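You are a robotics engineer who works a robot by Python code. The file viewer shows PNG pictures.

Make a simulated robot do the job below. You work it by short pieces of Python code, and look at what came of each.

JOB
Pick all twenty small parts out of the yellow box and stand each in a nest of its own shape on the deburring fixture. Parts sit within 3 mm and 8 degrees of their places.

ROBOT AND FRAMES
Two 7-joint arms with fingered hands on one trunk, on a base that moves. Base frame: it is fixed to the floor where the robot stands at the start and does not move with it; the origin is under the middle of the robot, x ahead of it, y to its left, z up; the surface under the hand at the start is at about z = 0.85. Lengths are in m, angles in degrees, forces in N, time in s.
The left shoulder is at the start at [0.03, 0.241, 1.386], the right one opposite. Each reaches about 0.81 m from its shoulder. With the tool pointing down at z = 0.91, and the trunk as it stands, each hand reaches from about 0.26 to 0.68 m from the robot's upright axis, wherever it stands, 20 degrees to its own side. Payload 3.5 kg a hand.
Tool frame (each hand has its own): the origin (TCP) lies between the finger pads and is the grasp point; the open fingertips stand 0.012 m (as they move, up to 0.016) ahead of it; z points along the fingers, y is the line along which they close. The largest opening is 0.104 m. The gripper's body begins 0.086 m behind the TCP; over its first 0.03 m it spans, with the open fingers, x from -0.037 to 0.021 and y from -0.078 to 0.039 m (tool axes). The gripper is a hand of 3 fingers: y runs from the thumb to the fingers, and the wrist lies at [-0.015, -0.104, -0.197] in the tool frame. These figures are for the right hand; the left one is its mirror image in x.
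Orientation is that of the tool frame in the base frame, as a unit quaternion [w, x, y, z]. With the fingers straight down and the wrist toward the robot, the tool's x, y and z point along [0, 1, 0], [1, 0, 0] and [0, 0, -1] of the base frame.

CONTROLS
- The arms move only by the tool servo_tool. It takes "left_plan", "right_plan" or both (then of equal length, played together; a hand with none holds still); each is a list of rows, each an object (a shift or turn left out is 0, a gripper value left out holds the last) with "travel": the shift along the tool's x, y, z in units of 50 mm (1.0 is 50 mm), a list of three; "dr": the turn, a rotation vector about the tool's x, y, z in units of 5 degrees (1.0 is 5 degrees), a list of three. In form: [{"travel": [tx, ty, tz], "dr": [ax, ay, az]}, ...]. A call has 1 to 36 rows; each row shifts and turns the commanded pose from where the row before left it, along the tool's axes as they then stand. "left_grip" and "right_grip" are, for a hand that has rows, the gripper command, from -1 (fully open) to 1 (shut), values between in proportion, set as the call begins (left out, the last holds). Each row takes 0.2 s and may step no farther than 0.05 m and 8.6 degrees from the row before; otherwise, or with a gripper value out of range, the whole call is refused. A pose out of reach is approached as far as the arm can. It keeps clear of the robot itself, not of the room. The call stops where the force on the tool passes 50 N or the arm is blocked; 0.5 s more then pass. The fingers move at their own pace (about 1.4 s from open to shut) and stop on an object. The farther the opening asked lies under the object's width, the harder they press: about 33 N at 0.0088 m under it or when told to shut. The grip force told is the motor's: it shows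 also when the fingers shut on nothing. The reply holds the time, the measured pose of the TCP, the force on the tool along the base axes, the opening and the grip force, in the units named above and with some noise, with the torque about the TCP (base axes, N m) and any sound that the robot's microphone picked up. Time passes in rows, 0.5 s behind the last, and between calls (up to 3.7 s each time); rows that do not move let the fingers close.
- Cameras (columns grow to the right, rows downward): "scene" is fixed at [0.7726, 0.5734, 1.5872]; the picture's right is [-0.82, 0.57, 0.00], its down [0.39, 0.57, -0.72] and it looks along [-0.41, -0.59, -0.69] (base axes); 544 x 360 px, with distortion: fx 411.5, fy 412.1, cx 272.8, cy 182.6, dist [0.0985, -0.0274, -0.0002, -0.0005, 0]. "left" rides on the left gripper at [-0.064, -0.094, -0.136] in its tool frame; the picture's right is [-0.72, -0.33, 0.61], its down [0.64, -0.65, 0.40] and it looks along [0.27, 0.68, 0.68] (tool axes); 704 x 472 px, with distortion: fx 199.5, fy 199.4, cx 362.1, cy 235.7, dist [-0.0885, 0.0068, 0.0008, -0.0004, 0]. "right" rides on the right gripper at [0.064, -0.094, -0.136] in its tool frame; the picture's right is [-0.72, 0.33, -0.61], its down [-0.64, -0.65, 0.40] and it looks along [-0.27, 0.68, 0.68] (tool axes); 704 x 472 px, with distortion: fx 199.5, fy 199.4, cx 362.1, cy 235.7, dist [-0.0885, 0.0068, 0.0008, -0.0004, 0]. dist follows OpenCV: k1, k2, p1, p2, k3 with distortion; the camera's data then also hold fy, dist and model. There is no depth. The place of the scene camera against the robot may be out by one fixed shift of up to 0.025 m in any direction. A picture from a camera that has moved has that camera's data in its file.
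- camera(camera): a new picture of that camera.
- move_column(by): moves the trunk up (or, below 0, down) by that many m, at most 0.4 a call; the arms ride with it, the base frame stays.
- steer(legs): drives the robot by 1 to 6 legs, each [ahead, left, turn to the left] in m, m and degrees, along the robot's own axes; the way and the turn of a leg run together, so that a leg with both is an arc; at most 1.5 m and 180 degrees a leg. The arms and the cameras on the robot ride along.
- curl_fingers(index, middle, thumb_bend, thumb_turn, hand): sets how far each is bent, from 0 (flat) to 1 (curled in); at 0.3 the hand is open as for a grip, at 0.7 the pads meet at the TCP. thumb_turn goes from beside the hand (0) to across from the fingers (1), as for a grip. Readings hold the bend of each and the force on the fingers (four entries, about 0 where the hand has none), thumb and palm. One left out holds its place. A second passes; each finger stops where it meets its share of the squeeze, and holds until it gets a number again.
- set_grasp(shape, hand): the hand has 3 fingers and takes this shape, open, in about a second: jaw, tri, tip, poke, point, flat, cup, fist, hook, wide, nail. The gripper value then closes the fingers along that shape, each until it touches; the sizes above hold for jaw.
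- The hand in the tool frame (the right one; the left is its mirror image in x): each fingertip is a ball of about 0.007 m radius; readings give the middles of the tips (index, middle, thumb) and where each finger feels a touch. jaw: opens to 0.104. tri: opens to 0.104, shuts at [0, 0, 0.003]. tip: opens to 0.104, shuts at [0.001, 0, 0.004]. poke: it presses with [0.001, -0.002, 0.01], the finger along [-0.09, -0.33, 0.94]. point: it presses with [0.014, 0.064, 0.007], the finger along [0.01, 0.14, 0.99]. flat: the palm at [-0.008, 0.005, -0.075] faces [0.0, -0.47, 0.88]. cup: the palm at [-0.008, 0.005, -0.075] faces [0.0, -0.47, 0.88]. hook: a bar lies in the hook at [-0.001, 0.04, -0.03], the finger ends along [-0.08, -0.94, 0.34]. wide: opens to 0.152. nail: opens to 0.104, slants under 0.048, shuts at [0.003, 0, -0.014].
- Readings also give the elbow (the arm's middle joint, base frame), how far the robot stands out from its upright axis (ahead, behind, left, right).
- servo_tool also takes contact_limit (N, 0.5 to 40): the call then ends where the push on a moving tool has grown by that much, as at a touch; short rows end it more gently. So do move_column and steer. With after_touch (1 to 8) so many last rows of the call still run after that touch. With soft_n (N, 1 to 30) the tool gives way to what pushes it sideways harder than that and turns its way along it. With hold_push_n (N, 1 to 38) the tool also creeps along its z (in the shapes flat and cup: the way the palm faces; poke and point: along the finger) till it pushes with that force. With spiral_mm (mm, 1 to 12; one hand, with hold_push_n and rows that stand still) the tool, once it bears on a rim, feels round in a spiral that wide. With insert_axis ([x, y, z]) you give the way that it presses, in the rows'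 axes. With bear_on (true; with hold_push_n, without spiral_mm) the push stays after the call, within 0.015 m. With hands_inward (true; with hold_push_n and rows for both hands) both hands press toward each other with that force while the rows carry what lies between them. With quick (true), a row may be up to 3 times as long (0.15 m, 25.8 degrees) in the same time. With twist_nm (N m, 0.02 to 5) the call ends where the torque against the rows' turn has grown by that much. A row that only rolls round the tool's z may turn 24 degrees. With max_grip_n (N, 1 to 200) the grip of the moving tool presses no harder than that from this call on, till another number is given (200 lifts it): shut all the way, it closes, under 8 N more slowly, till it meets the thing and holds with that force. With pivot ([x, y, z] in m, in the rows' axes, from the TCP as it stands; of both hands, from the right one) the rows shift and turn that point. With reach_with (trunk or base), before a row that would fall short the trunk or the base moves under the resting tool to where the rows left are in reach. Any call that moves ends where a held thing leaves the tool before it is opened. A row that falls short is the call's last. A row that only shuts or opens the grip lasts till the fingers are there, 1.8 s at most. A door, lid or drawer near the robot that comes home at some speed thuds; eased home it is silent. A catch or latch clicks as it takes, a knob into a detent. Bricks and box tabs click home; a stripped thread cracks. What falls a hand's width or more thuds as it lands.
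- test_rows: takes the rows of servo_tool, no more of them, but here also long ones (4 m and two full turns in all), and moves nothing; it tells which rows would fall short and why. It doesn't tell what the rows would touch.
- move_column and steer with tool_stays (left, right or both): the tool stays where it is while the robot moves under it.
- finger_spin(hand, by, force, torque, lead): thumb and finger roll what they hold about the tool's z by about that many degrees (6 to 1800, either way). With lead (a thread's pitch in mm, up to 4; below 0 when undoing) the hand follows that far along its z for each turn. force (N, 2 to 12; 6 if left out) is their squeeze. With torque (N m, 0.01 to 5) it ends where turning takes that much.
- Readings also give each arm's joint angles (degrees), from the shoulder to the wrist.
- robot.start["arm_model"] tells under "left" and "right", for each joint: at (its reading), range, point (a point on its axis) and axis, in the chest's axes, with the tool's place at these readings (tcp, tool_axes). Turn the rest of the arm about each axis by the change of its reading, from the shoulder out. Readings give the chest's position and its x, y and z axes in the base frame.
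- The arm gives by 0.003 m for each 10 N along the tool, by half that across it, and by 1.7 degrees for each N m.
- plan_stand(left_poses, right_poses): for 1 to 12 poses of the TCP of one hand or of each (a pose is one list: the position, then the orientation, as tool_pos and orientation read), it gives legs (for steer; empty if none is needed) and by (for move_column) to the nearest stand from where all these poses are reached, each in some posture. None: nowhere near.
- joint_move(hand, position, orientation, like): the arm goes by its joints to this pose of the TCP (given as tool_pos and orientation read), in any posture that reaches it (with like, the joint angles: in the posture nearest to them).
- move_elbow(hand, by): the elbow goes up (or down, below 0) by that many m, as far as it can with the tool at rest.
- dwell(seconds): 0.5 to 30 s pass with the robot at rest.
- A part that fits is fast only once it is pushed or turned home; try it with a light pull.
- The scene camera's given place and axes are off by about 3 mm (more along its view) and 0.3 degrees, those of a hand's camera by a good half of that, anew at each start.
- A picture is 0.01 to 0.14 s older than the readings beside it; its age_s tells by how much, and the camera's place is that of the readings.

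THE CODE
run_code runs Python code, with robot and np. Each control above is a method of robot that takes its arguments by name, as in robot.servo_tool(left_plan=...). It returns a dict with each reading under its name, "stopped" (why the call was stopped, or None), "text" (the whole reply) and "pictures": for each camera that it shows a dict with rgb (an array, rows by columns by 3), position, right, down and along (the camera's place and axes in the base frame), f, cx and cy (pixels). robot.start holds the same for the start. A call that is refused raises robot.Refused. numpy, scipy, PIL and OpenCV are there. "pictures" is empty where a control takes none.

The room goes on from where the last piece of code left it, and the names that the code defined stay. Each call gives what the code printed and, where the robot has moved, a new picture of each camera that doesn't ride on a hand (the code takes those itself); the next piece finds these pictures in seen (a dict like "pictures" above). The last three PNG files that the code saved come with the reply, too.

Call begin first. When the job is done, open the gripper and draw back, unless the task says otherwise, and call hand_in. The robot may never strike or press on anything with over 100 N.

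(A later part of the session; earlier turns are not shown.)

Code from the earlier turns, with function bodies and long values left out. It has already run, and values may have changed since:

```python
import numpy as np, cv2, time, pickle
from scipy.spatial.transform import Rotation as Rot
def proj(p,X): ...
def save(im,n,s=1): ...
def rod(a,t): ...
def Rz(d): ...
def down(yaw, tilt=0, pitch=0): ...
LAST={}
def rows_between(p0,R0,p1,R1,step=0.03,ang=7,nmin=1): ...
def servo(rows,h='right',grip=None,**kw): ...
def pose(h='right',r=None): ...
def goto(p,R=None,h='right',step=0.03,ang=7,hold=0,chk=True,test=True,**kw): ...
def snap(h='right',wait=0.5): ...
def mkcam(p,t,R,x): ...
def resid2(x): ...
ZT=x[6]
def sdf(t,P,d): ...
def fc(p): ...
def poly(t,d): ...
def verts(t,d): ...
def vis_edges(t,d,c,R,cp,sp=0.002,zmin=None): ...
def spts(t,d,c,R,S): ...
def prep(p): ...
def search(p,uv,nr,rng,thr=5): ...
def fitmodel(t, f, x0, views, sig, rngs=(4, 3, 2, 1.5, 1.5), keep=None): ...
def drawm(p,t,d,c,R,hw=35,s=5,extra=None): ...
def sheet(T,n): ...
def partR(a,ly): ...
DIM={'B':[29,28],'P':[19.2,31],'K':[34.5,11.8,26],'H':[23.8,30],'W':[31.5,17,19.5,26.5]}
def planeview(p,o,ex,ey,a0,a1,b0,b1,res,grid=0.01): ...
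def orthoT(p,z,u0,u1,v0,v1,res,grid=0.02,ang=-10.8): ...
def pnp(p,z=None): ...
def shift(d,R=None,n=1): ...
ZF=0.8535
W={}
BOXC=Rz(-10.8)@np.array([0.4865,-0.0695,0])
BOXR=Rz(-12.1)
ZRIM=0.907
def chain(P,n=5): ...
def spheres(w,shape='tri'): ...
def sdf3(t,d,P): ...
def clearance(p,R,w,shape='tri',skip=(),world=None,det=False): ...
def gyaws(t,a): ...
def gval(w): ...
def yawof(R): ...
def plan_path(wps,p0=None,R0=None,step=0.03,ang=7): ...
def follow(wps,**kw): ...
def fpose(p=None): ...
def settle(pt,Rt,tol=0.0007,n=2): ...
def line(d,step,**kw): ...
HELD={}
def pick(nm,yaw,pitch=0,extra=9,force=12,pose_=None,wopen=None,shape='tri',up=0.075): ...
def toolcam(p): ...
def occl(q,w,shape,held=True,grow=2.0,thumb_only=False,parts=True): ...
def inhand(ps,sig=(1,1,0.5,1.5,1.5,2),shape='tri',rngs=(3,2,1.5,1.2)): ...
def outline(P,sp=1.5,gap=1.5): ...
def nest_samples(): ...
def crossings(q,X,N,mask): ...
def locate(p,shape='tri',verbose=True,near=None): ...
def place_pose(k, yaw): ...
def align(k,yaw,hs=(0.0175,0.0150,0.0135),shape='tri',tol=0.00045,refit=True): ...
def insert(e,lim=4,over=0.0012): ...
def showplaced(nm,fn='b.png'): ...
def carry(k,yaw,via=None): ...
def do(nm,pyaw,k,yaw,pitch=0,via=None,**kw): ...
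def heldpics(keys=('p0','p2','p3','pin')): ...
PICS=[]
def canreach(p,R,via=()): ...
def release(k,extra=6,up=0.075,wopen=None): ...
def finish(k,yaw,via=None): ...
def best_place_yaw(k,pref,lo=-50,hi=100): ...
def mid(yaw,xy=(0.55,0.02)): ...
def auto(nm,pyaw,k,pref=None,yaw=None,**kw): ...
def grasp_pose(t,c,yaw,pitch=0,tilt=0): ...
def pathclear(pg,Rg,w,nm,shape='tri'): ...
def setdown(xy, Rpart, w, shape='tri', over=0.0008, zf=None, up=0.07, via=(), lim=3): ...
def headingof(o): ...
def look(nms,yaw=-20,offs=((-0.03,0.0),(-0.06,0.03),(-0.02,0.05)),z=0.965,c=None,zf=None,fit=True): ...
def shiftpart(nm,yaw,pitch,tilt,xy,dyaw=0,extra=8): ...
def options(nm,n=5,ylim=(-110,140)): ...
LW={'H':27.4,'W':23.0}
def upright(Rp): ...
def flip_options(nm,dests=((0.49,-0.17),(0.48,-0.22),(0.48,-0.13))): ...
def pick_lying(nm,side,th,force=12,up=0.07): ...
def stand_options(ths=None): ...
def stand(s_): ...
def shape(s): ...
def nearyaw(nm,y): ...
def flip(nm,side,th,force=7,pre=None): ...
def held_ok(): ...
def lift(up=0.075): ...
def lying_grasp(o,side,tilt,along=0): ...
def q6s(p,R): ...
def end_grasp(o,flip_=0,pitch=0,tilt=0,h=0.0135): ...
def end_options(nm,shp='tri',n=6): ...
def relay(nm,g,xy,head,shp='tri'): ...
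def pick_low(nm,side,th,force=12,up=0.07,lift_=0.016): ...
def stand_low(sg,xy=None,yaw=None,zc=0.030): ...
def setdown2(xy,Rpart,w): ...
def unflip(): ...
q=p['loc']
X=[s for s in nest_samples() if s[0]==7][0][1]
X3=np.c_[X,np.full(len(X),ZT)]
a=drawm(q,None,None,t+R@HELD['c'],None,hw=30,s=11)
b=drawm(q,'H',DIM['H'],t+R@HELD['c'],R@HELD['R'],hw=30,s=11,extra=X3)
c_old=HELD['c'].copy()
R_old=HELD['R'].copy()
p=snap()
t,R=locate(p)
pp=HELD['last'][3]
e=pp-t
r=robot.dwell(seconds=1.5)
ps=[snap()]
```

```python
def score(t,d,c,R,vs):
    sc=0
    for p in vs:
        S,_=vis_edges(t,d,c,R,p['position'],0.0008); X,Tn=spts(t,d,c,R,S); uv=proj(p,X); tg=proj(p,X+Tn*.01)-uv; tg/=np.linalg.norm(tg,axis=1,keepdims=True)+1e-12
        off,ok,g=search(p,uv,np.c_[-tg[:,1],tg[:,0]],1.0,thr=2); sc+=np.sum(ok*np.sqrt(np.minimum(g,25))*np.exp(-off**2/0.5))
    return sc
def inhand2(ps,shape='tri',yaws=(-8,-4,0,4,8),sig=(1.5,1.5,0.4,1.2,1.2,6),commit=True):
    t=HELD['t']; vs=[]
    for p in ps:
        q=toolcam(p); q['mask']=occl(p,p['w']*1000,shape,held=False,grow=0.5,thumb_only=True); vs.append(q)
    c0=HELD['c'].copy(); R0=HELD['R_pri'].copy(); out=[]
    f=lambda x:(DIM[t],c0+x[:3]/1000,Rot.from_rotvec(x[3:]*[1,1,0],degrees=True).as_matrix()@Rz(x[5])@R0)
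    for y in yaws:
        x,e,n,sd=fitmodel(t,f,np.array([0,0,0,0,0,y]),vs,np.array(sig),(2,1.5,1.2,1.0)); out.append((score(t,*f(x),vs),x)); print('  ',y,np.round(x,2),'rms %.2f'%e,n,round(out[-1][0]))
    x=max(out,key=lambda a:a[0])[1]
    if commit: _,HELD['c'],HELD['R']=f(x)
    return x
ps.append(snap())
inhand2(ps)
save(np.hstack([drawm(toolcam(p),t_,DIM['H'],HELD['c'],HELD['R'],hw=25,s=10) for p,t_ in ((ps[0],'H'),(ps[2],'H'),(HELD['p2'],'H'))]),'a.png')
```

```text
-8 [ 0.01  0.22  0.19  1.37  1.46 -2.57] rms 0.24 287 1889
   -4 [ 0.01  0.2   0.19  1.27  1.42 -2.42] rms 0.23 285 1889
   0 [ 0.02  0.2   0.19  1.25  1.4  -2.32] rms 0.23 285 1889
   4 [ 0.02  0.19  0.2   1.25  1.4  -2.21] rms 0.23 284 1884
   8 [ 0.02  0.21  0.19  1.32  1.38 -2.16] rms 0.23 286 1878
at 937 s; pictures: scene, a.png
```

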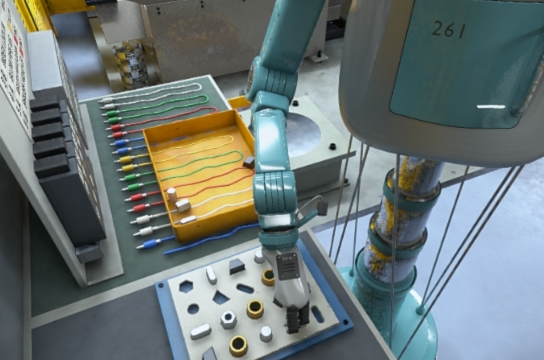

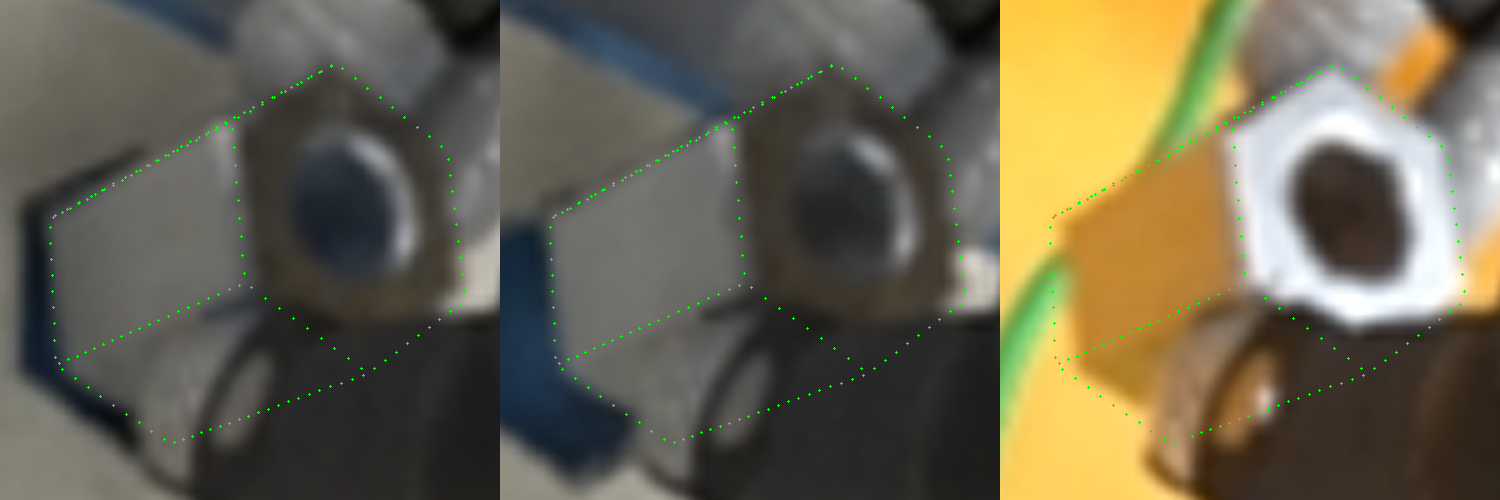

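```python
pp,Rp=place_pose(7,64); t,R=locate(snap()); servo(rows_between(t,R,pp+[0,0,0.018],Rp,0.005,2))
e=align(7,64); rem=insert(e,over=0.0004)
save(sheet(heldpics(),4),'b.png')
```

```text
locate d [-0.   0.3  0.3] [-0.01 -0.   -0.  ] n 271 rms 0.26
locate d [ 0.5  0.3 -0. ] [ 0.01  0.01 -0.02] n 189 rms 0.29
 align e [  0.3   -0.02 -18.55] [ 0.07 -0.09  0.03]
insert stopped in row 13 (right hand): the force on the tool changed by as much as was asked; the commanded pose now lies on the row's line, as far along as the tool got [0.9, 0.0, 0.4]
locate d [ 0.4 -0.1 -0. ] [ 0.    0.   -0.01] n 190 rms 0.27
 left to seat [-0.85  0.05 -9.5 ] [0.29, 0.01, 0.1] [8.8, 2.8, 0.1, 0.0, 10.7, 0.0]
at 942 s; pictures: scene, b.png
```

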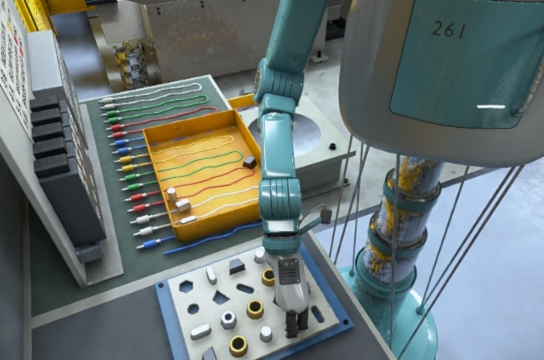

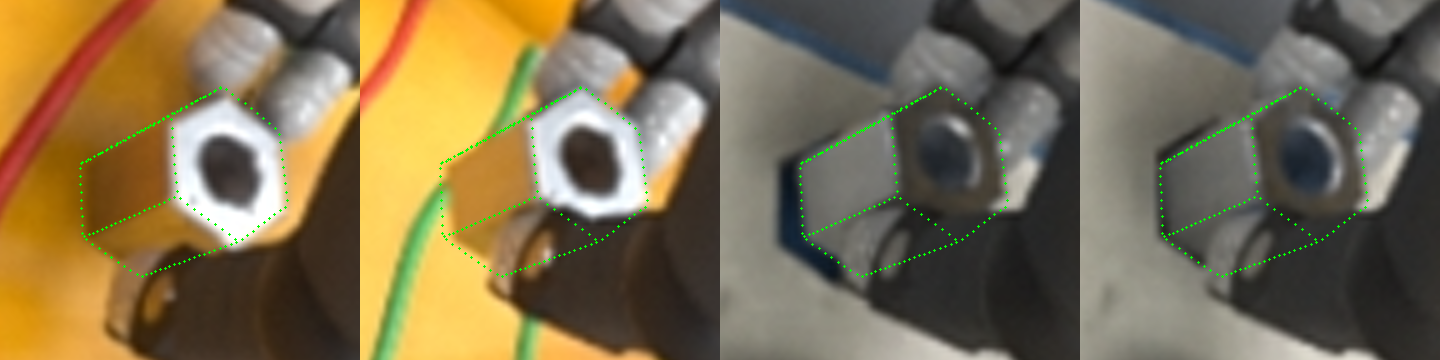

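```python
pp_=[snap() for i in range(4)]; p=dict(pp_[-1]); p['rgb']=np.mean([q['rgb'] for q in pp_],0).astype(np.uint8); t,R=locate(p); q=p['loc']
print(LAST['r']['right_mean force'],LAST['r']['right_ft_torque'])
q2=dict(q); q2['rgb']=np.clip(q['rgb'].astype(float)*1.7,0,255).astype(np.uint8)
a=drawm(q2,None,None,t+R@HELD['c'],None,hw=30,s=11); b=drawm(q2,'H',DIM['H'],t+R@HELD['c'],R@HELD['R'],hw=30,s=11,extra=X3)
save(np.hstack([a,b]),'a.png'); save(p['rgb'],'c.png',2)
```

```text
locate d [0.3 0.1 0. ] [-0. -0. -0.] n 190 rms 0.27
[0.05, 0.03, -0.96] [-0.01, -0.02, 0.01]
at 944 s; pictures: scene, a.png, c.png
```

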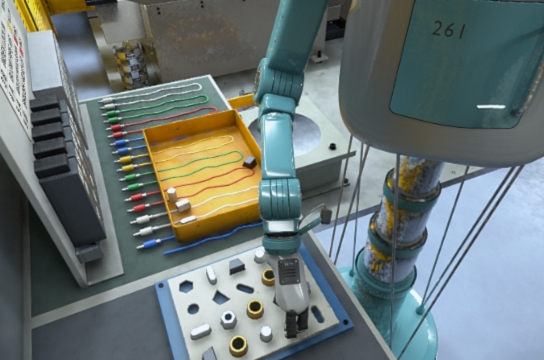

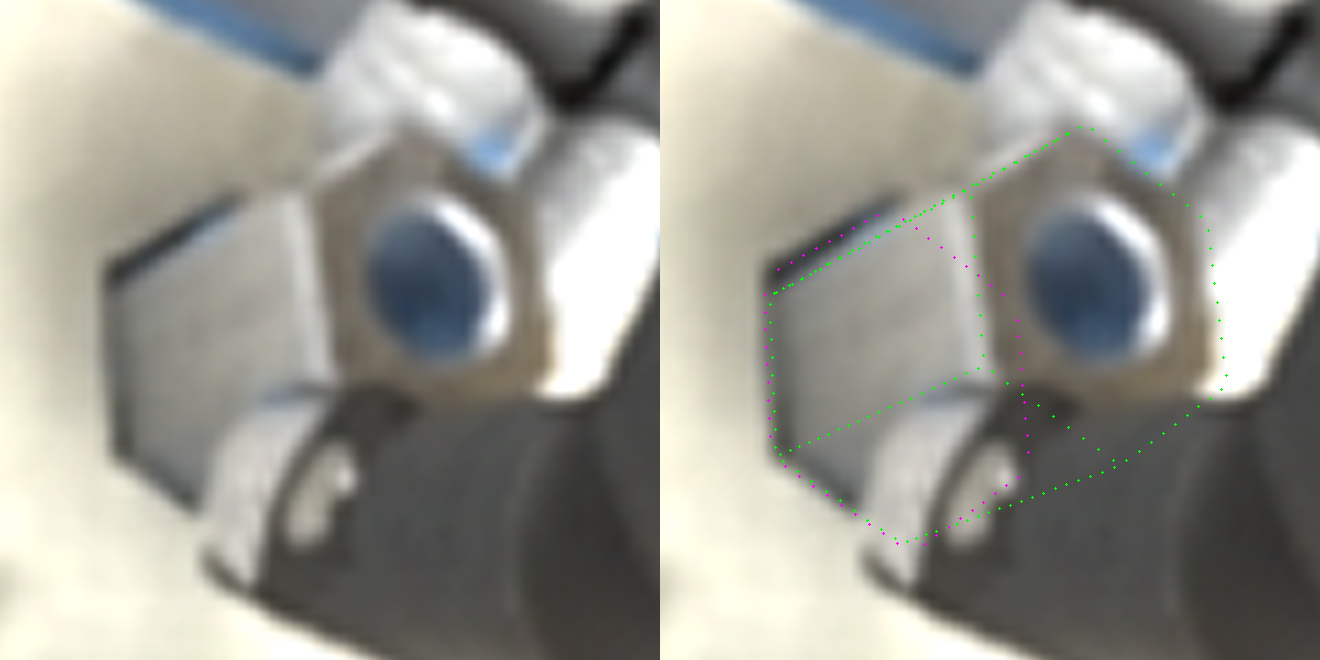

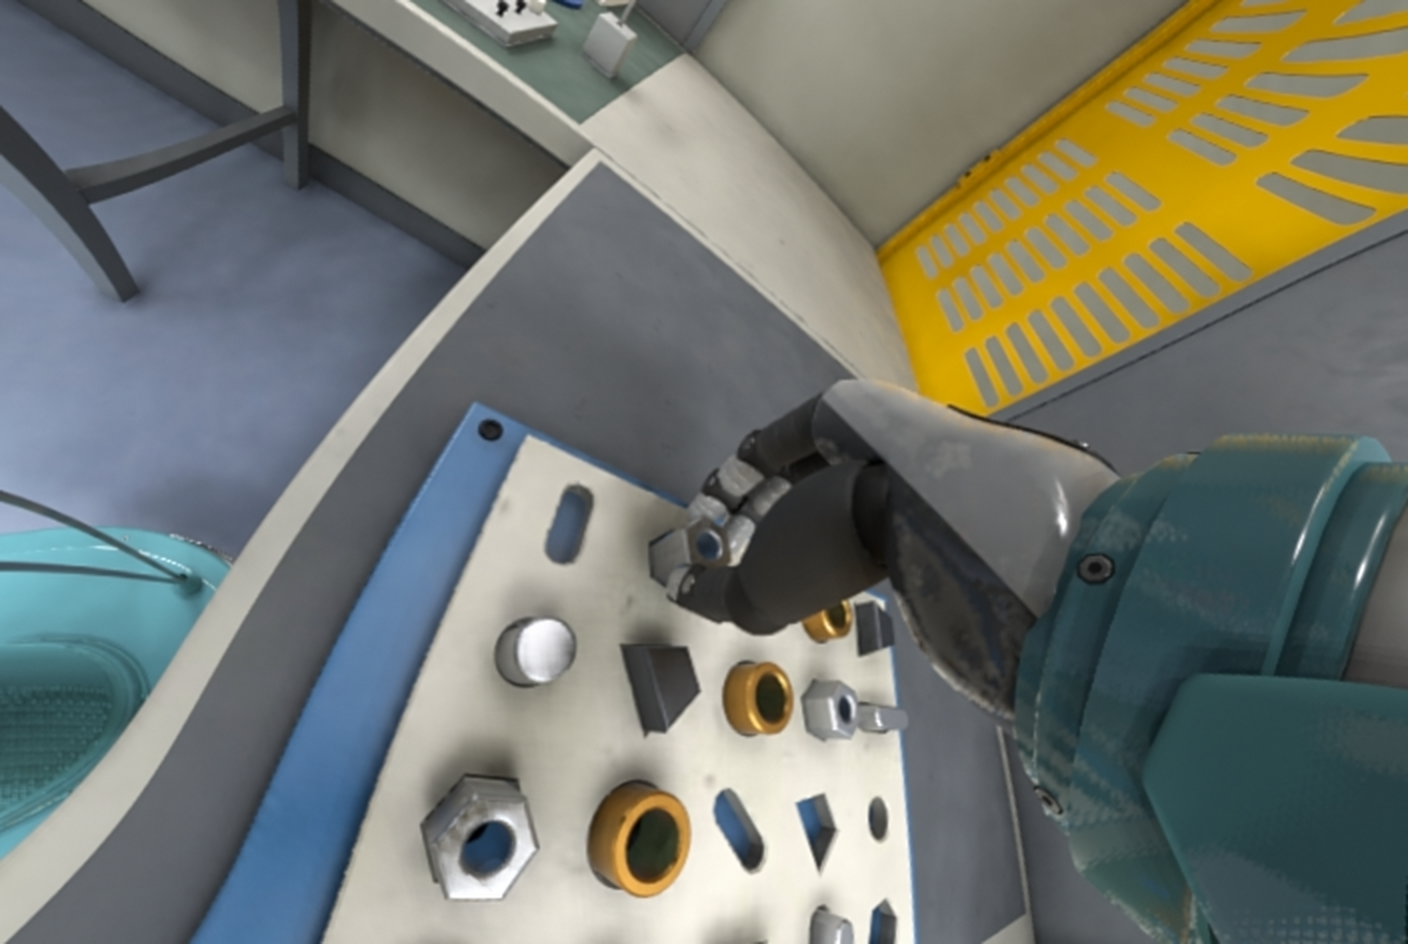

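```python
pp=HELD['last'][3]; e=pp-t; print(e*1000)
rem=insert(np.array([-0.0005,0.00075,e[2]]),lim=5,over=0.0004)
save(sheet(heldpics(),4),'b.png')
```

```text
[-0.78026548  0.01455395 -9.11002073]
insert None [0.5, -1.7, 2.2]
locate d [-0.2  0.4  0.1] [ 0.01  0.   -0.01] n 189 rms 0.30
 left to seat [-1.18 -0.36  0.74] [0.01, -1.84, 1.28] [8.1, 3.6, 0.0, 0.0, 11.7, 0.1]
at 947 s; pictures: scene, b.png
```

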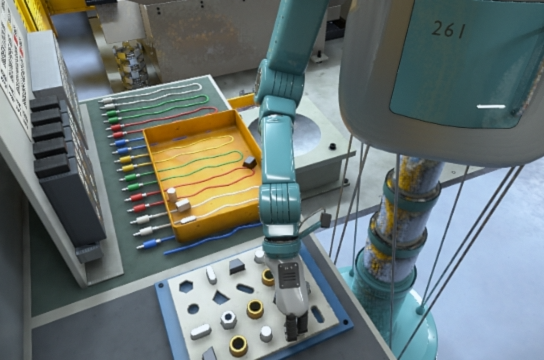

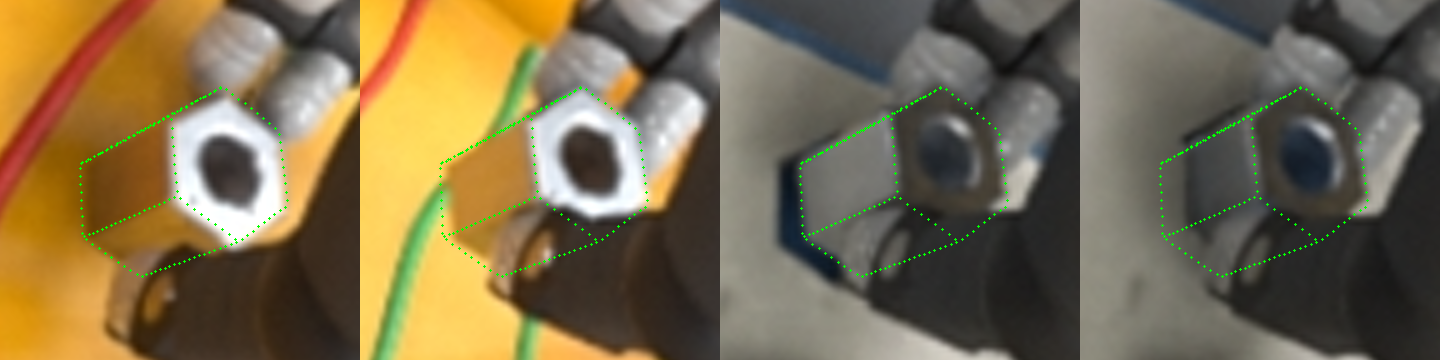

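```python
release(7); goto(pose()[0]+[0.03,0.0,0.005]); save(showplaced('H3'),'a.png')
mid(0,(0.53,-0.02))
options('K2',4); options('K1',4); options('P1',4)
for shp in ('tri','tip'):
    end_options('W4',shp,3); end_options('H2',shp,3)
```

```text
open 0.0286 [0.1, 0.1, 0.0, 0.0, 0.0, 0.0] [-0.14, -0.57, 0.22]
  [0.0, 0.0, 0.1, 0.0, 0.0, 0.1]
K2
   (-0.3, 20, 0, 4.2, 'wall') ok
   (-0.3, 25, 0, 4.5, 'floor') ok
   (-0.3, 20, 10, 3.6, 'floor') ok
   (-0.3, 15, 10, 2.8, 'wall') ok
K1
   (-99.1, 10, 0, 4.5, 'wall') ok
   (-99.1, 10, -10, 3.7, 'wall') ok
   (-99.1, 10, 10, 3.6, 'H2') ok
   (80.9, -25, 0, 3.2, 'floor') ok
P1
   (90.0, -15, -10, 5.1, 'floor') ok
   (80.0, -15, -10, 5.1, 'H2') ok
   (80.0, -10, -10, 4.6, 'H2') ok
   (80.0, -5, -10, 3.5, 'H2') ok
W4 tri (0, 20, 20, 0.0155, -1.5, 'wall', 32) ok
W4 tri (0, 20, 10, 0.0155, -2.4, 'wall', 28) ok
W4 tri (0, 15, 20, 0.015, -2.5, 'wall', 30) ok
H2 tri (1, 20, 0, 0.0155, 0.9, 'floor', 178) ok
H2 tri (1, 15, 10, 0.015, 0.3, 'wall', -179) ok
H2 tri (1, 15, 0, 0.015, -0.6, 'wall', 178) ok
W4 tip (1, -20, -20, 0.0155, 0.4, 'wall', -148) row 20, 21, 22, 23 (row 20: joint 7 at its end (1 is at the 
W4 tip (1, -15, -20, 0.015, -1.4, 'wall', -150) row 20, 21, 22, 23 (row 20: joint 7 at its end (1 is at the 
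W4 tip (1, -20, -10, 0.0155, -1.7, 'wall', -152) ok
H2 tip (1, 20, 0, 0.0155, 0.9, 'floor', 178) ok
H2 tip (1, 20, 10, 0.0155, 1.1, 'floor', -178) ok
H2 tip (1, 20, 20, 0.0155, 1.5, 'floor', -174) ok
at 956 s; pictures: scene, a.png
```

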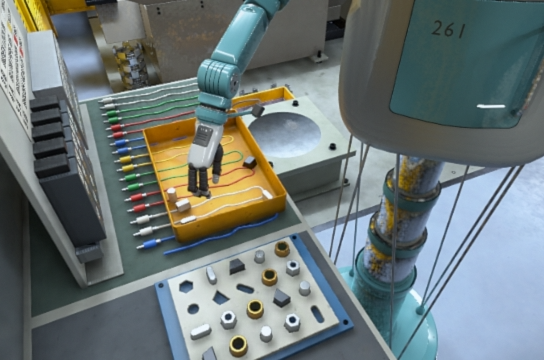

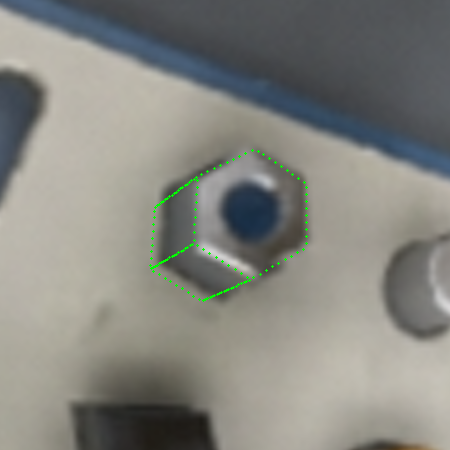

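```python
o=W['K2']; g=grasp_pose('K',o['c'],o['a']-90,18,0); print(clearance(*g,19,skip=['K2'],det=True))
goto([0.46,-0.03,0.965],down(0))
pick('K2',0,pose_=g,wopen=19,force=9,up=0.07)
inhand([HELD['p2']],sig=(1,1.5,1,10,3,3),rngs=(4,3,2,1.5,1.2))
save(sheet(heldpics(('p0','p1','p2')),3),'a.png',1.5); print(np.degrees(np.arccos(-HELD['R'][2,2])))
```

```text
{'wall': np.float64(3.6), 'floor': np.float64(7.5)}
pick clearance (np.float64(3.6080515105188504), 'wall')
at grasp err [ 0.5  0.6 -0.9] w 0.0185
held w 0.0091 [[0.009, 0.0108, 0.0034], [-0.0083, 0.0116, 0.004], [0.0003, -0.0119, 0.0031]] [4.5, 4.0, 0.0, 0.0, 8.2, 0.0] [0.68, 0.04, 0.44]
 first lift w 0.009 [0.07, -0.2, -1.02]
lifted pos [0.3976 0.0013 0.9449] F [-1.1, 0.3, -1.4] w 0.0092 gf 9.2 q [-57.  14.  10. 134.   1. -63.  49.] el [ 0.16 -0.19  1.26] stop None [-0.14, -0.28, -0.65]
inhand d [ 0.76 -0.66  0.35  5.89  0.87 -1.18] rms 0.26 n 53 c [0.2 0.2 8. ]
12.130288749793406
at 971 s; pictures: scene, a.png
```

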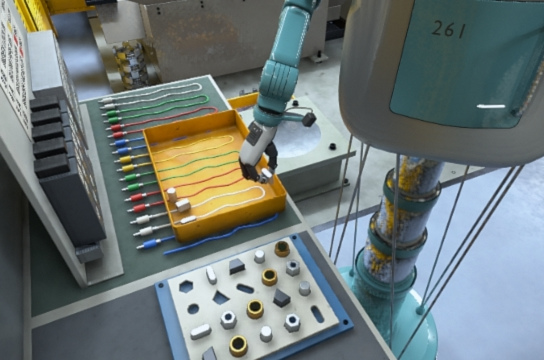

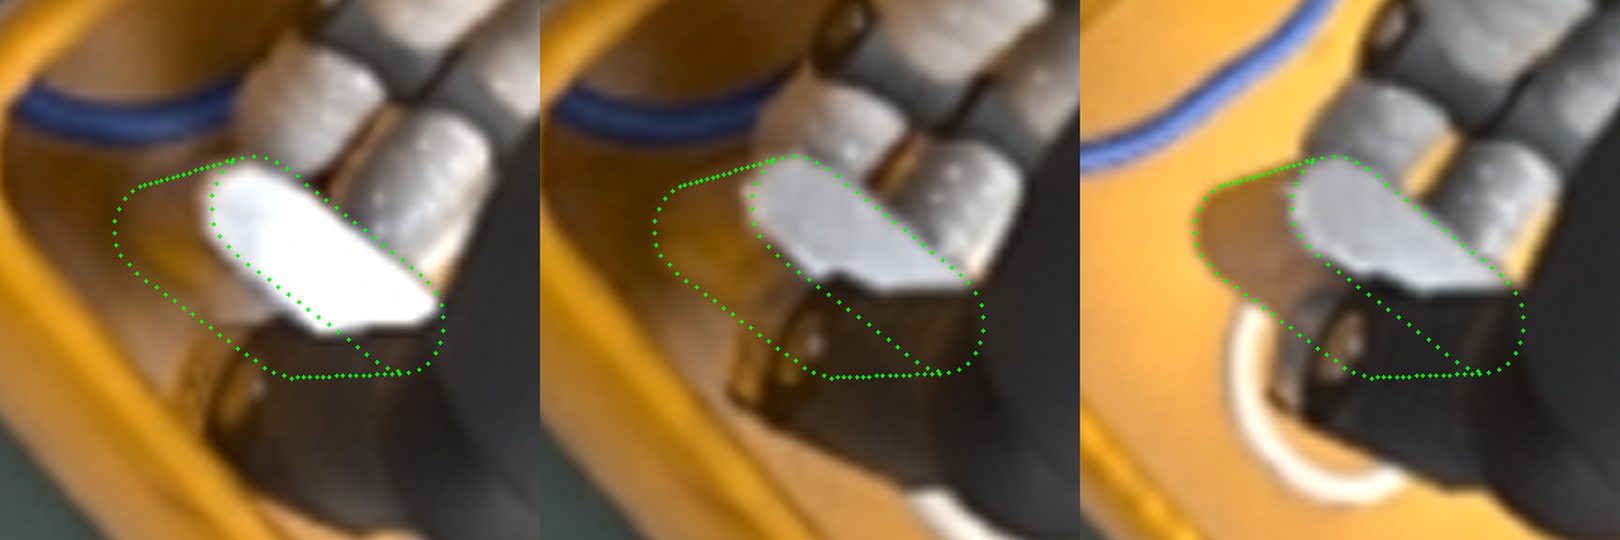

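```python
def moveover(xy,w,dyaw=0):
    p0,R0=pose(); goto([*xy,p0[2]]); p=snap(); HELD['p2']=p; held_ok(); HELD.pop('c_pri',0); HELD.pop('R_pri',0)
    inhand([p],sig=(1,1,0.7,6,3,3)); setdown(xy,Rz(dyaw)@upright(pose()[1]@HELD['R']),w); save(sheet(PICS[-1],3),'b.png',1.3)
moveover((0.49,-0.13),22)
vs=look(['K2'])
```

```text
inhand d [ 0.1  -0.18  0.05  0.43  0.28 -0.29] rms 0.27 n 52 c [ 0.3 -0.   8.1]
setdown clearance (np.float64(8.086185729301198), 'floor') yaw -1
down None [ 0.   0.2 -0. ] [0.28, -0.6, 0.99]
open 0.0203 [0.1, 0.1, 0.0, 0.1, 0.0, 0.0]
K2 [ 489.1 -130.1  852.9   90.5] moved [-1.  -0.3 -0.6 -0.3] rms 0.30 289
at 989 s; pictures: scene, b.png, a.png
```

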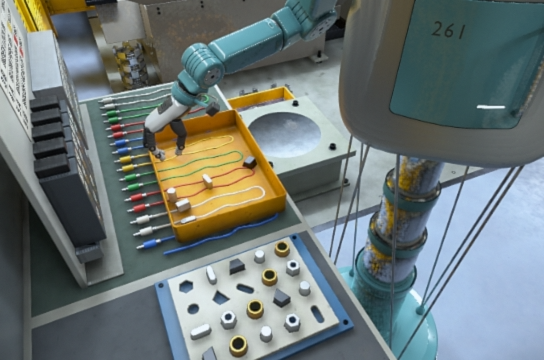

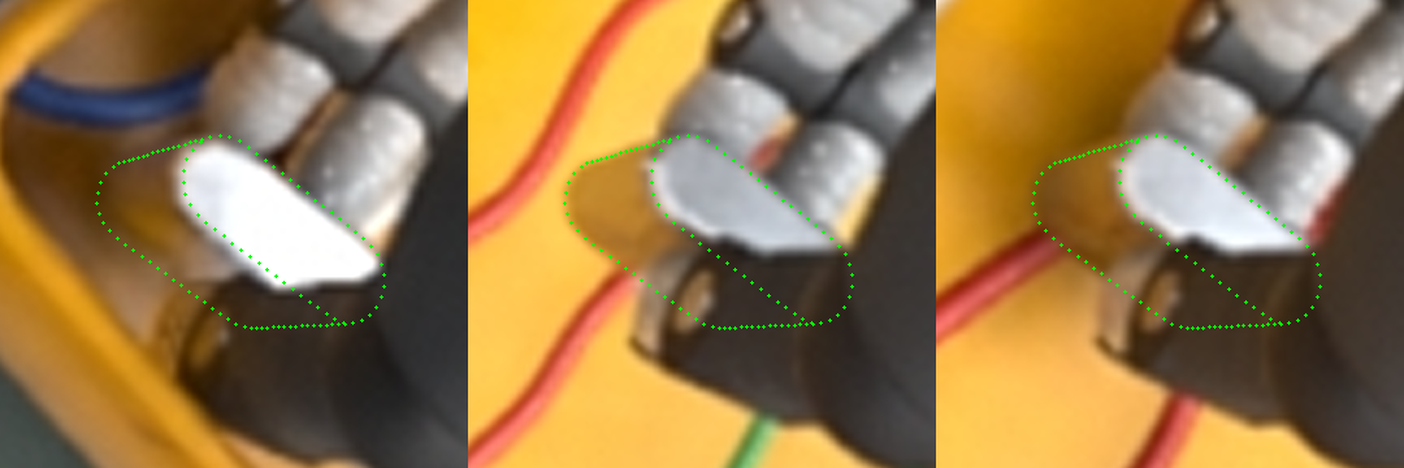

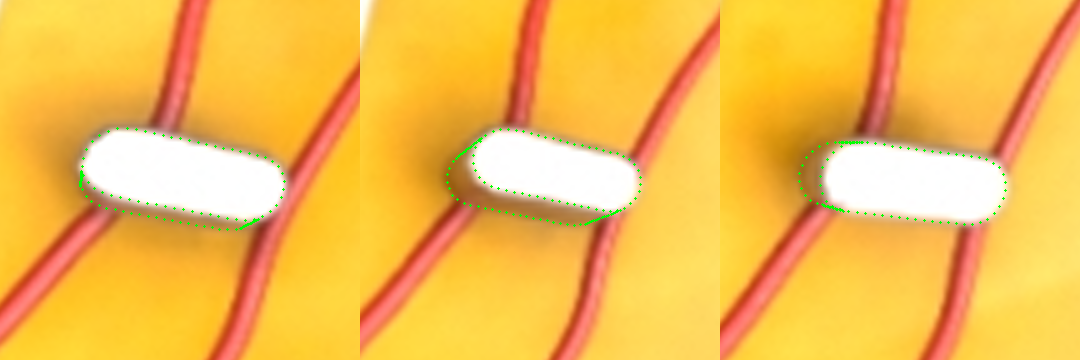

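```python
auto('K2',nearyaw('K2',0),9,yaw=34)
goto([0.55,0.0,0.965],down(40)); goto([0.56,-0.1,0.965],down(80))
o=W['P1']; g=grasp_pose('P',o['c'],80,-10,-10); print(clearance(*g,27,skip=['P1'],det=True))
pick('P1',0,pose_=g,wopen=27,force=10,up=0.07)
inhand([HELD['p2']],sig=(1,1.5,1,6,4,3),rngs=(4,3,2,1.5,1.2))
save(sheet(heldpics(('p0','p1','p2')),3),'a.png',1.5)
```

```text
pick clearance (np.float64(14.499999999999956), 'floor')
at grasp err [-0.1  0.3  0.4] w 0.0202
held w 0.0095 [[0.0083, 0.0116, 0.0042], [-0.0098, 0.0121, 0.0038], [-0.0005, -0.0109, 0.0035]] [5.9, 5.0, 0.0, 0.0, 10.9, 0.0] [-0.3, 0.22, 0.04]
 first lift w 0.0092 [-0.23, 0.31, -0.67]
lifted pos [ 0.4891 -0.1297  0.9522] F [-0.5, 0.3, -0.2] w 0.0092 gf 11.7 q [-59.   6.  37. 119.  27. -34.  16.] el [ 0.13 -0.17  1.26] stop None [-0.13, -0.25, -0.48]
inhand d [ 0.33  0.27 -0.   -0.38 -0.55  0.51] rms 0.24 n 55 c [ 0.1  0.4 11.6]
place clearance (np.float64(3.4088958416794695), 'floor') yaw 35
inhand d [ 0.46  0.19 -0.01  0.04 -0.42 -0.05] rms 0.25 n 104 c [ 0.2  0.3 11.6]
locate d [-0.1  0.4  0. ] [ 0.01  0.01 -0.01] n 200 rms 0.17
 align e [ -0.35   0.94 -20.39] [ 0.34 -0.26 -0.36]
locate d [ 0.2 -0.6 -0.1] [-0.01  0.   -0.02] n 205 rms 0.19
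 align e [ -0.28  -0.66 -15.26] [-0.07 -0.01 -0.39]
locate d [ 0.4 -0.2 -0.2] [-0.    0.   -0.01] n 196 rms 0.20
 align e [  0.43   0.19 -13.03] [-0.06  0.02  0.16]
insert None [1.0, -0.2, -1.1]
locate d [-0.6 -0.3  0.2] [ 0.    0.01 -0.01] n 185 rms 0.16
 left to seat [-0.52 -0.25 -1.66] [0.09, 0.1, -0.79] [6.2, 5.1, 0.0, 0.0, 10.9, 0.0]
open 0.0171 [0.0, 0.0, 0.1, 0.1, 0.0, 0.0] [-0.06, 0.02, -0.15]
  [0.1, 0.0, 0.0, 0.1, 0.0, 0.0]
== placed K2 9
{'wall': np.float64(6.2), 'floor': np.float64(8.1), 'H2': np.float64(4.6)}
pick clearance (np.float64(4.6333584127153475), 'H2')
at grasp err [ 1.   0.5 -0.3] w 0.0256
held w 0.0128 [[0.0077, 0.0145, 0.004], [-0.0094, 0.0123, 0.0039], [-0.0002, -0.0143, 0.003]] [5.7, 3.5, 0.0, 0.0, 8.3, 0.1] [-0.19, -0.08, -0.16]
 first lift w 0.0136 [0.06, -0.39, -0.91]
lifted pos [ 0.5825 -0.1335  0.9446] F [-0.4, -0.1, -1.2] w 0.0110 gf 10.2 q [ -44.   37.   38.   73.  113.  -64. -115.] el [ 0.31 -0.22  1.26] stop None [-0.02, -0.23, -0.55]
inhand d [ 0.33  0.65 -0.09  1.19  1.55  0.1 ] rms 0.23 n 31 c [1.8 0.6 5.4]
at 1036 s; pictures: scene, b.png, a.png
```

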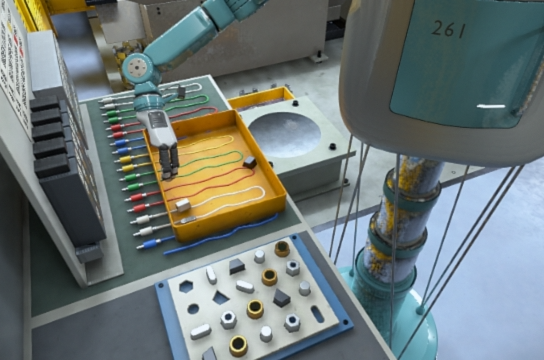

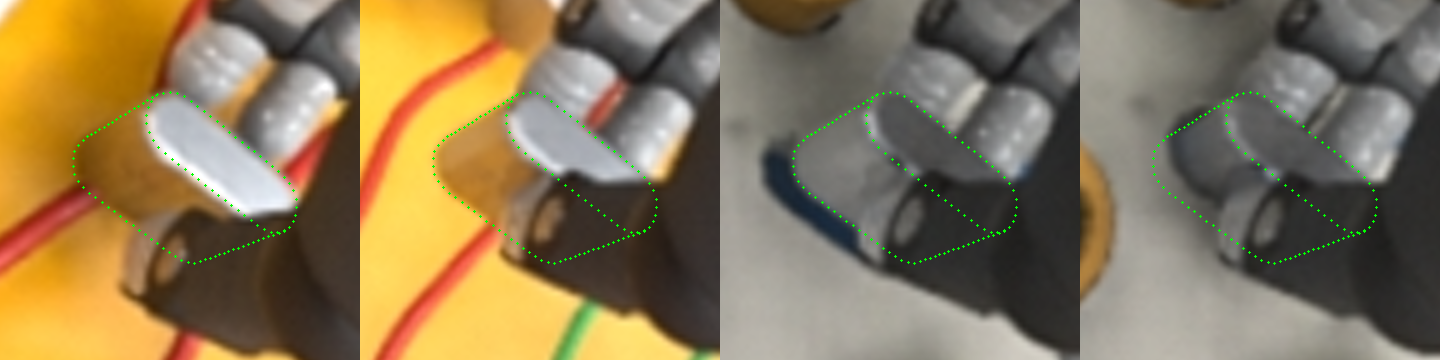

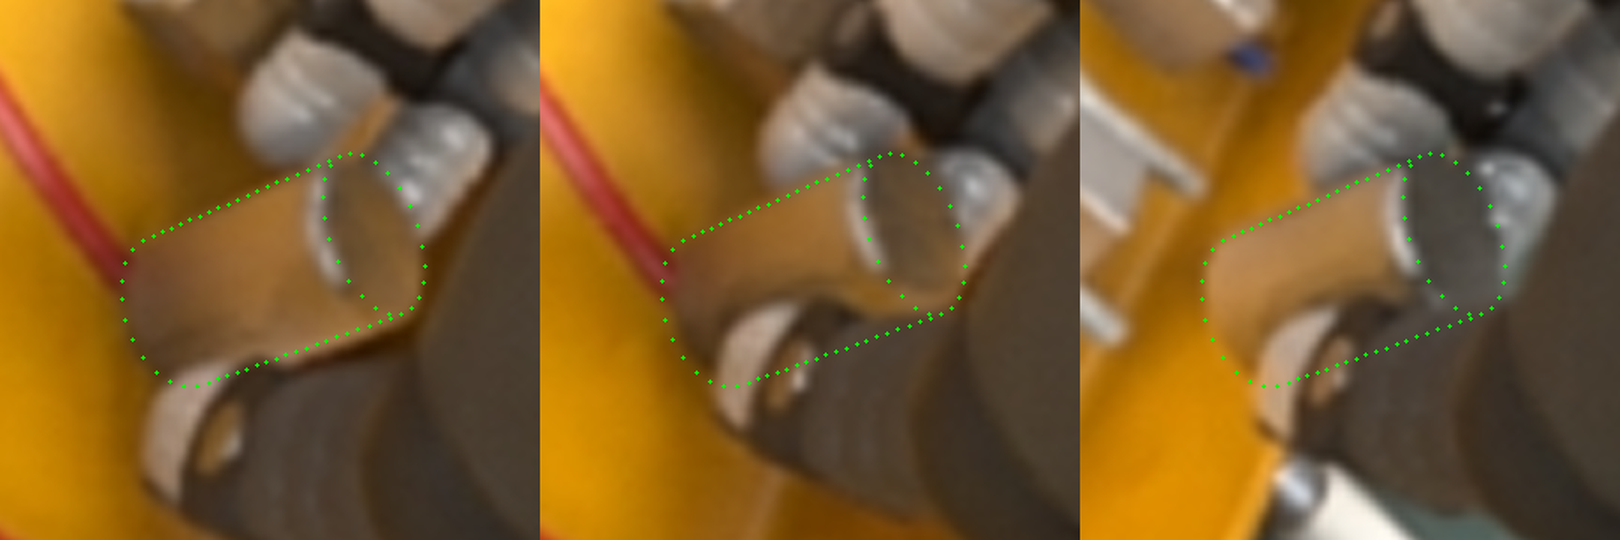

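```python
p0,R0=pose(); goto([0.53,-0.2,0.95],Rz(-40)@R0,ang=5)
moveover((0.46,-0.28),30)
vs=look(['P1'])
def side_grasp(o,side,tilt,roll,h):
    a=headingof(o); R=down(a+90*side,tilt); ax=o['R'][:,2]
    if roll: 
        R=min([rod(ax,np.radians(s*roll))@R for s in (1,-1)],key=lambda M:M[2,1]*np.sign(roll))
    g=np.r_[o['c'][:2],ZF+h]; return g-R@np.array([0,0,0.0033]),R
for nm,rolls,h in (('H2',(11,),0.0142),('W4',(0,),0.0125)):
  for side in (1,-1):
    for shp in ('tip','tri'):
      s=''
      for th in (-45,-30,-15,0,15,30,45):
        g=side_grasp(W[nm],side,th,rolls[0],h); cl=pathclear(*g,LW[W[nm]['t']]+10,nm,shp); s+=' %d:%.1f%s'%(th,cl[0],cl[1][:2])
      print(nm,round(yawof(g[1])),shp,s)
```

```text
inhand d [ 0.08  0.81 -0.13  0.67 -1.33 -0.35] rms 0.27 n 41 c [1.9 1.4 5.3]
setdown clearance (np.float64(6.100325684246009), 'floor') yaw 42
down None [ 0.8 -0.3  1.3] [0.84, -0.19, 2.52]
open 0.0282 [0.0, 0.0, 0.0, 0.0, 0.0, 0.1]
P1 [ 460.  -281.4  853.9  -52.7] moved [ -0.9  -1.2   0.4 -13.7] rms 0.35 184
H2 88 tip  -45:3.9fl -30:3.9fl -15:3.8fl 0:3.8fl 15:3.8fl 30:-35.6pa 45:-55.0pa
H2 88 tri  -45:-2.1fl -30:-2.4K1 -15:-3.3K1 0:-4.6K1 15:-6.8K1 30:-35.6pa 45:-55.0pa
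H2 -92 tip  -45:-30.2pa -30:-10.1wa -15:-0.3wa 0:3.8fl 15:3.8fl 30:3.9fl 45:3.9fl
H2 -92 tri  -45:-30.2pa -30:-10.3wa -15:-5.0wa 0:3.8fl 15:1.6fl 30:-0.4fl 45:-2.1fl
W4 115 tip  -45:-11.0wa -30:-9.9wa -15:-10.7wa 0:-9.6wa 15:-2.0wa 30:1.3wa 45:2.5wa
W4 115 tri  -45:-10.1wa -30:-10.3wa -15:-11.5wa 0:-10.1wa 15:-8.7wa 30:-4.7wa 45:-2.5wa
W4 -65 tip  -45:0.8wa -30:0.7wa -15:-0.2wa 0:-7.2wa 15:-11.0wa 30:-10.5wa 45:-10.6wa
W4 -65 tri  -45:0.8wa -30:0.7wa -15:-0.2wa 0:-7.2wa 15:-11.0wa 30:-10.5wa 45:-10.3wa
at 1057 s; pictures: scene, b.png, a.png
```

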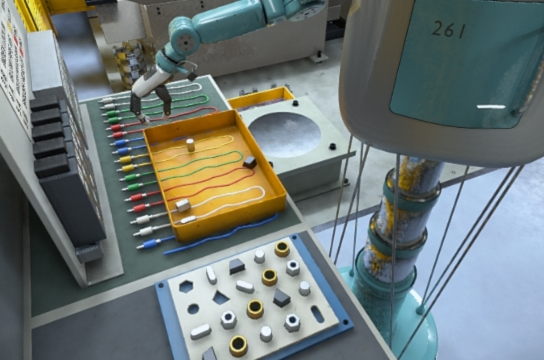

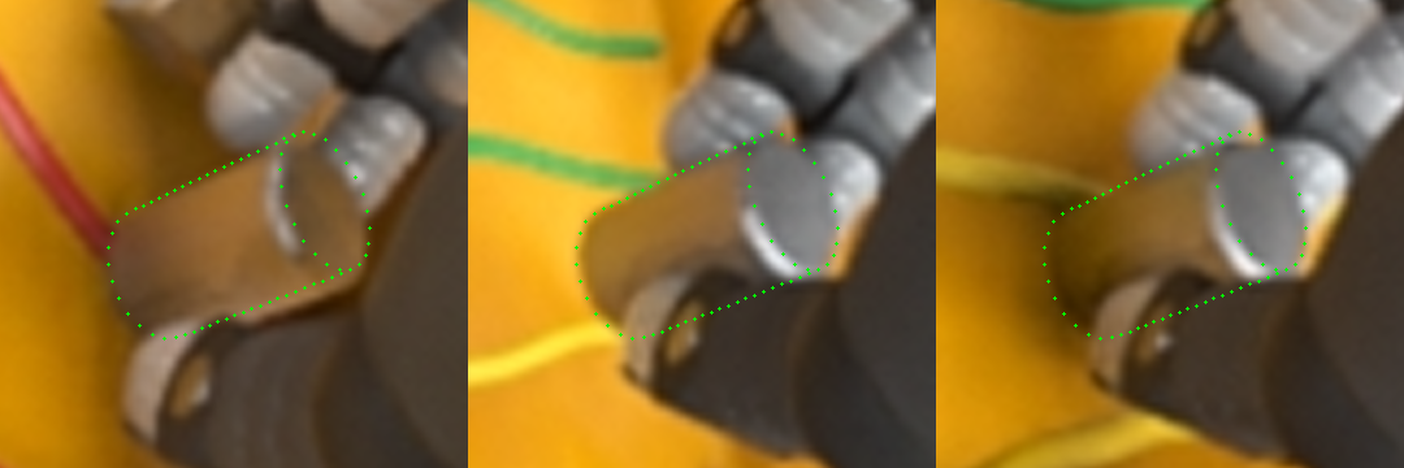

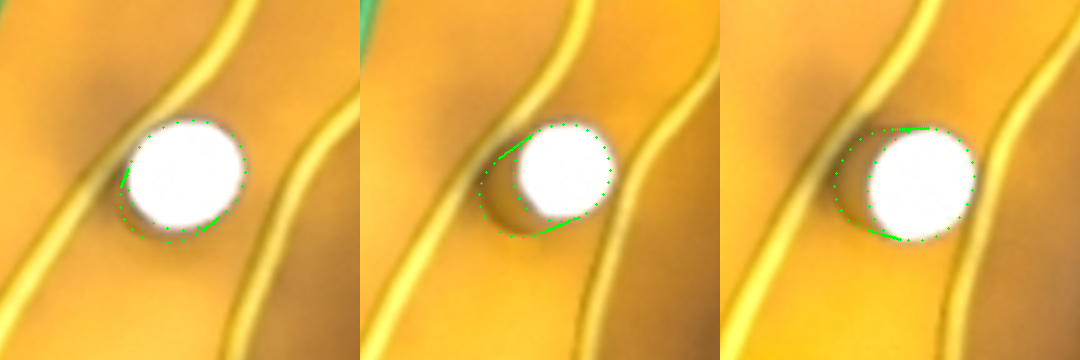

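```python
vs=look(['H2','K1'],yaw=-45,offs=((-0.03,0.0),(-0.07,0.02),(-0.05,-0.03)),z=0.96)
goto([0.52,-0.12,0.965],down(-30)); shape('tip')
def wallclear(p,R,w,shp='tip'):
    S=spheres(w,shp); X=S[:,:3]@R.T+p; B=(X-BOXC)@BOXR; q=np.abs(B[:,:2])-np.array([0.133-.012,0.1855-.012])
    dd=np.linalg.norm(np.maximum(q,0),axis=1)+np.minimum(q.max(1),0)-.012; a=np.abs(dd)-0.0025; b=X[:,2]-ZRIM
    c=np.where((a>0)&(b>0),np.hypot(a,b),np.maximum(a,b))-S[:,3]; i=c.argmin(); return round(c[i]*1000,1),np.round(S[i]*1000)
o=W['W4']; ax=o['R'][:,2]*np.sign(o['R'][0,2])
for side,th in ((1,45),(1,40),(-1,-45),(-1,-35)):
    for al in (0,0.003):
        for w in (34,31):
            pg,Rg=lying_grasp(o,side,th); pg=pg+al*ax; print(round(yawof(Rg)),th,al,w,wallclear(pg,Rg,w),q6s(pg,Rg),canreach(pg,Rg)[:50] if al==0 and w==34 else '')
for side,th in ((-1,45),(-1,40),(1,-45)):
    pg,Rg=lying_grasp(W['H2'],side,th); print(round(yawof(Rg)),th,clearance(pg,Rg,36,'tip',skip=['H2'],det=True),q6s(pg,Rg),canreach(pg,Rg)[:90])
```

```text
H2 [ 5.753e+02 -9.160e+01  8.528e+02 -7.000e-01] moved [-0.4 -0.3 -0.7  0.9] rms 0.34 431
K1 [587.8 -36.5 852.7  -8.1] moved [-0.2 -0.5 -0.8  1. ] rms 0.32 287
115 45 0 34 (np.float64(2.5), array([ 0., 24.,  4.,  7.])) (-110, -70) ok
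115 45 0 31 (np.float64(3.4), array([ 0., 22.,  4.,  7.])) (-110, -70) 
115 45 0.003 34 (np.float64(4.9), array([ 0., 24.,  4.,  7.])) (-110, -71) 
115 45 0.003 31 (np.float64(5.8), array([ 0., 22.,  4.,  7.])) (-110, -71) 
115 40 0 34 (np.float64(2.5), array([ 0., 24.,  4.,  7.])) (-112, -61) ok
115 40 0 31 (np.float64(3.4), array([ 0., 22.,  4.,  7.])) (-112, -61) 
115 40 0.003 34 (np.float64(4.9), array([ 0., 24.,  4.,  7.])) (-112, -61) 
115 40 0.003 31 (np.float64(5.8), array([ 0., 22.,  4.,  7.])) (-112, -61) 
-65 -45 0 34 (np.float64(0.8), array([  0., -25.,   3.,   9.])) (-111, -85) ok
-65 -45 0 31 (np.float64(1.3), array([  64.,  -94., -136.,   22.])) (-111, -85) 
-65 -45 0.003 34 (np.float64(-0.2), array([  64.,  -94., -136.,   22.])) (-111, -86) 
-65 -45 0.003 31 (np.float64(-0.2), array([  64.,  -94., -136.,   22.])) (-111, -86) 
-65 -35 0 34 (np.float64(0.7), array([  0., -25.,   3.,   9.])) (-105, -85) ok
-65 -35 0 31 (np.float64(1.6), array([  0., -24.,   3.,   9.])) (-105, -85) 
-65 -35 0.003 34 (np.float64(3.1), array([  0., -25.,   3.,   9.])) (-105, -85) 
-65 -35 0.003 31 (np.float64(4.0), array([  0., -24.,   3.,   9.])) (-105, -85) 
-91 45 {'floor': np.float64(3.9), 'K1': np.float64(15.0)} (-81, -31) ok
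-91 40 {'floor': np.float64(3.8), 'K1': np.float64(14.9)} (-78, -37) ok
89 -45 {'floor': np.float64(3.9), 'K1': np.float64(10.6)} (-69, -11) ok
at 1063 s; pictures: scene, a.png
```

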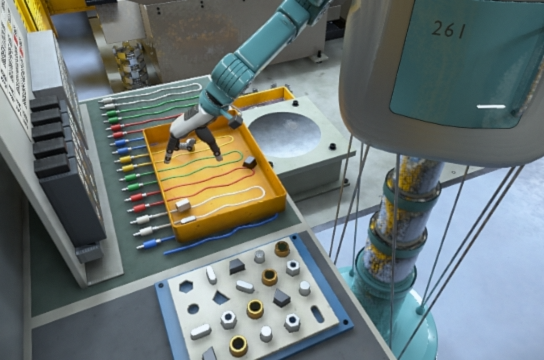

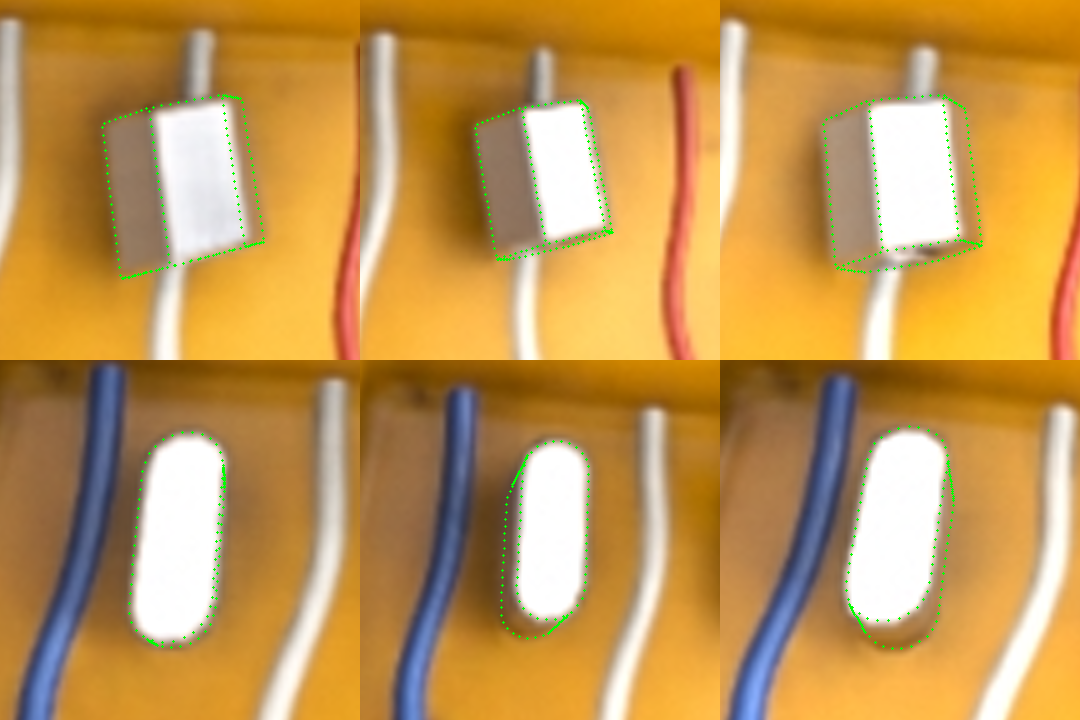

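```python
goto([0.56,-0.1,0.965],down(-70,10),ang=5)
pick_low('H2',-1,45)
r=robot.dwell(seconds=1); HELD['p3']=snap(); print(LAST['r']['right_width'])
save(sheet(heldpics(('p0','p1','p2','p3')),4),'a.png',1.15)
```

```text
clear (np.float64(3.8521290203812324), 'floor')
at grasp err [-0.5 -0.2  0.3] pos [ 0.5731 -0.0918  0.8699] F [-0.5, 0.7, -0.5] w 0.0375 gf 0.1 q [-32.   5.  17.  94. -41. -53. 164.] el [ 0.2  -0.09  1.17] stop None
held w 0.023 [[0.0006, 0.0159, 0.0033], [-0.0093, -0.0036, -0.0585], [0.0002, -0.0196, 0.0025]] [9.3, 0.1, 0.1, 0.0, 9.9, 0.0] [-0.08, 0.5, 0.19]
 lift w 0.0234
 w 0.0234 [0.34, -0.17, -1.03] [[0.0009, 0.0171, 0.0037], [-0.0091, -0.0022, -0.0593], [0.0019, -0.0191, 0.0018]]
0.0234
at 1083 s; pictures: scene, a.png
```

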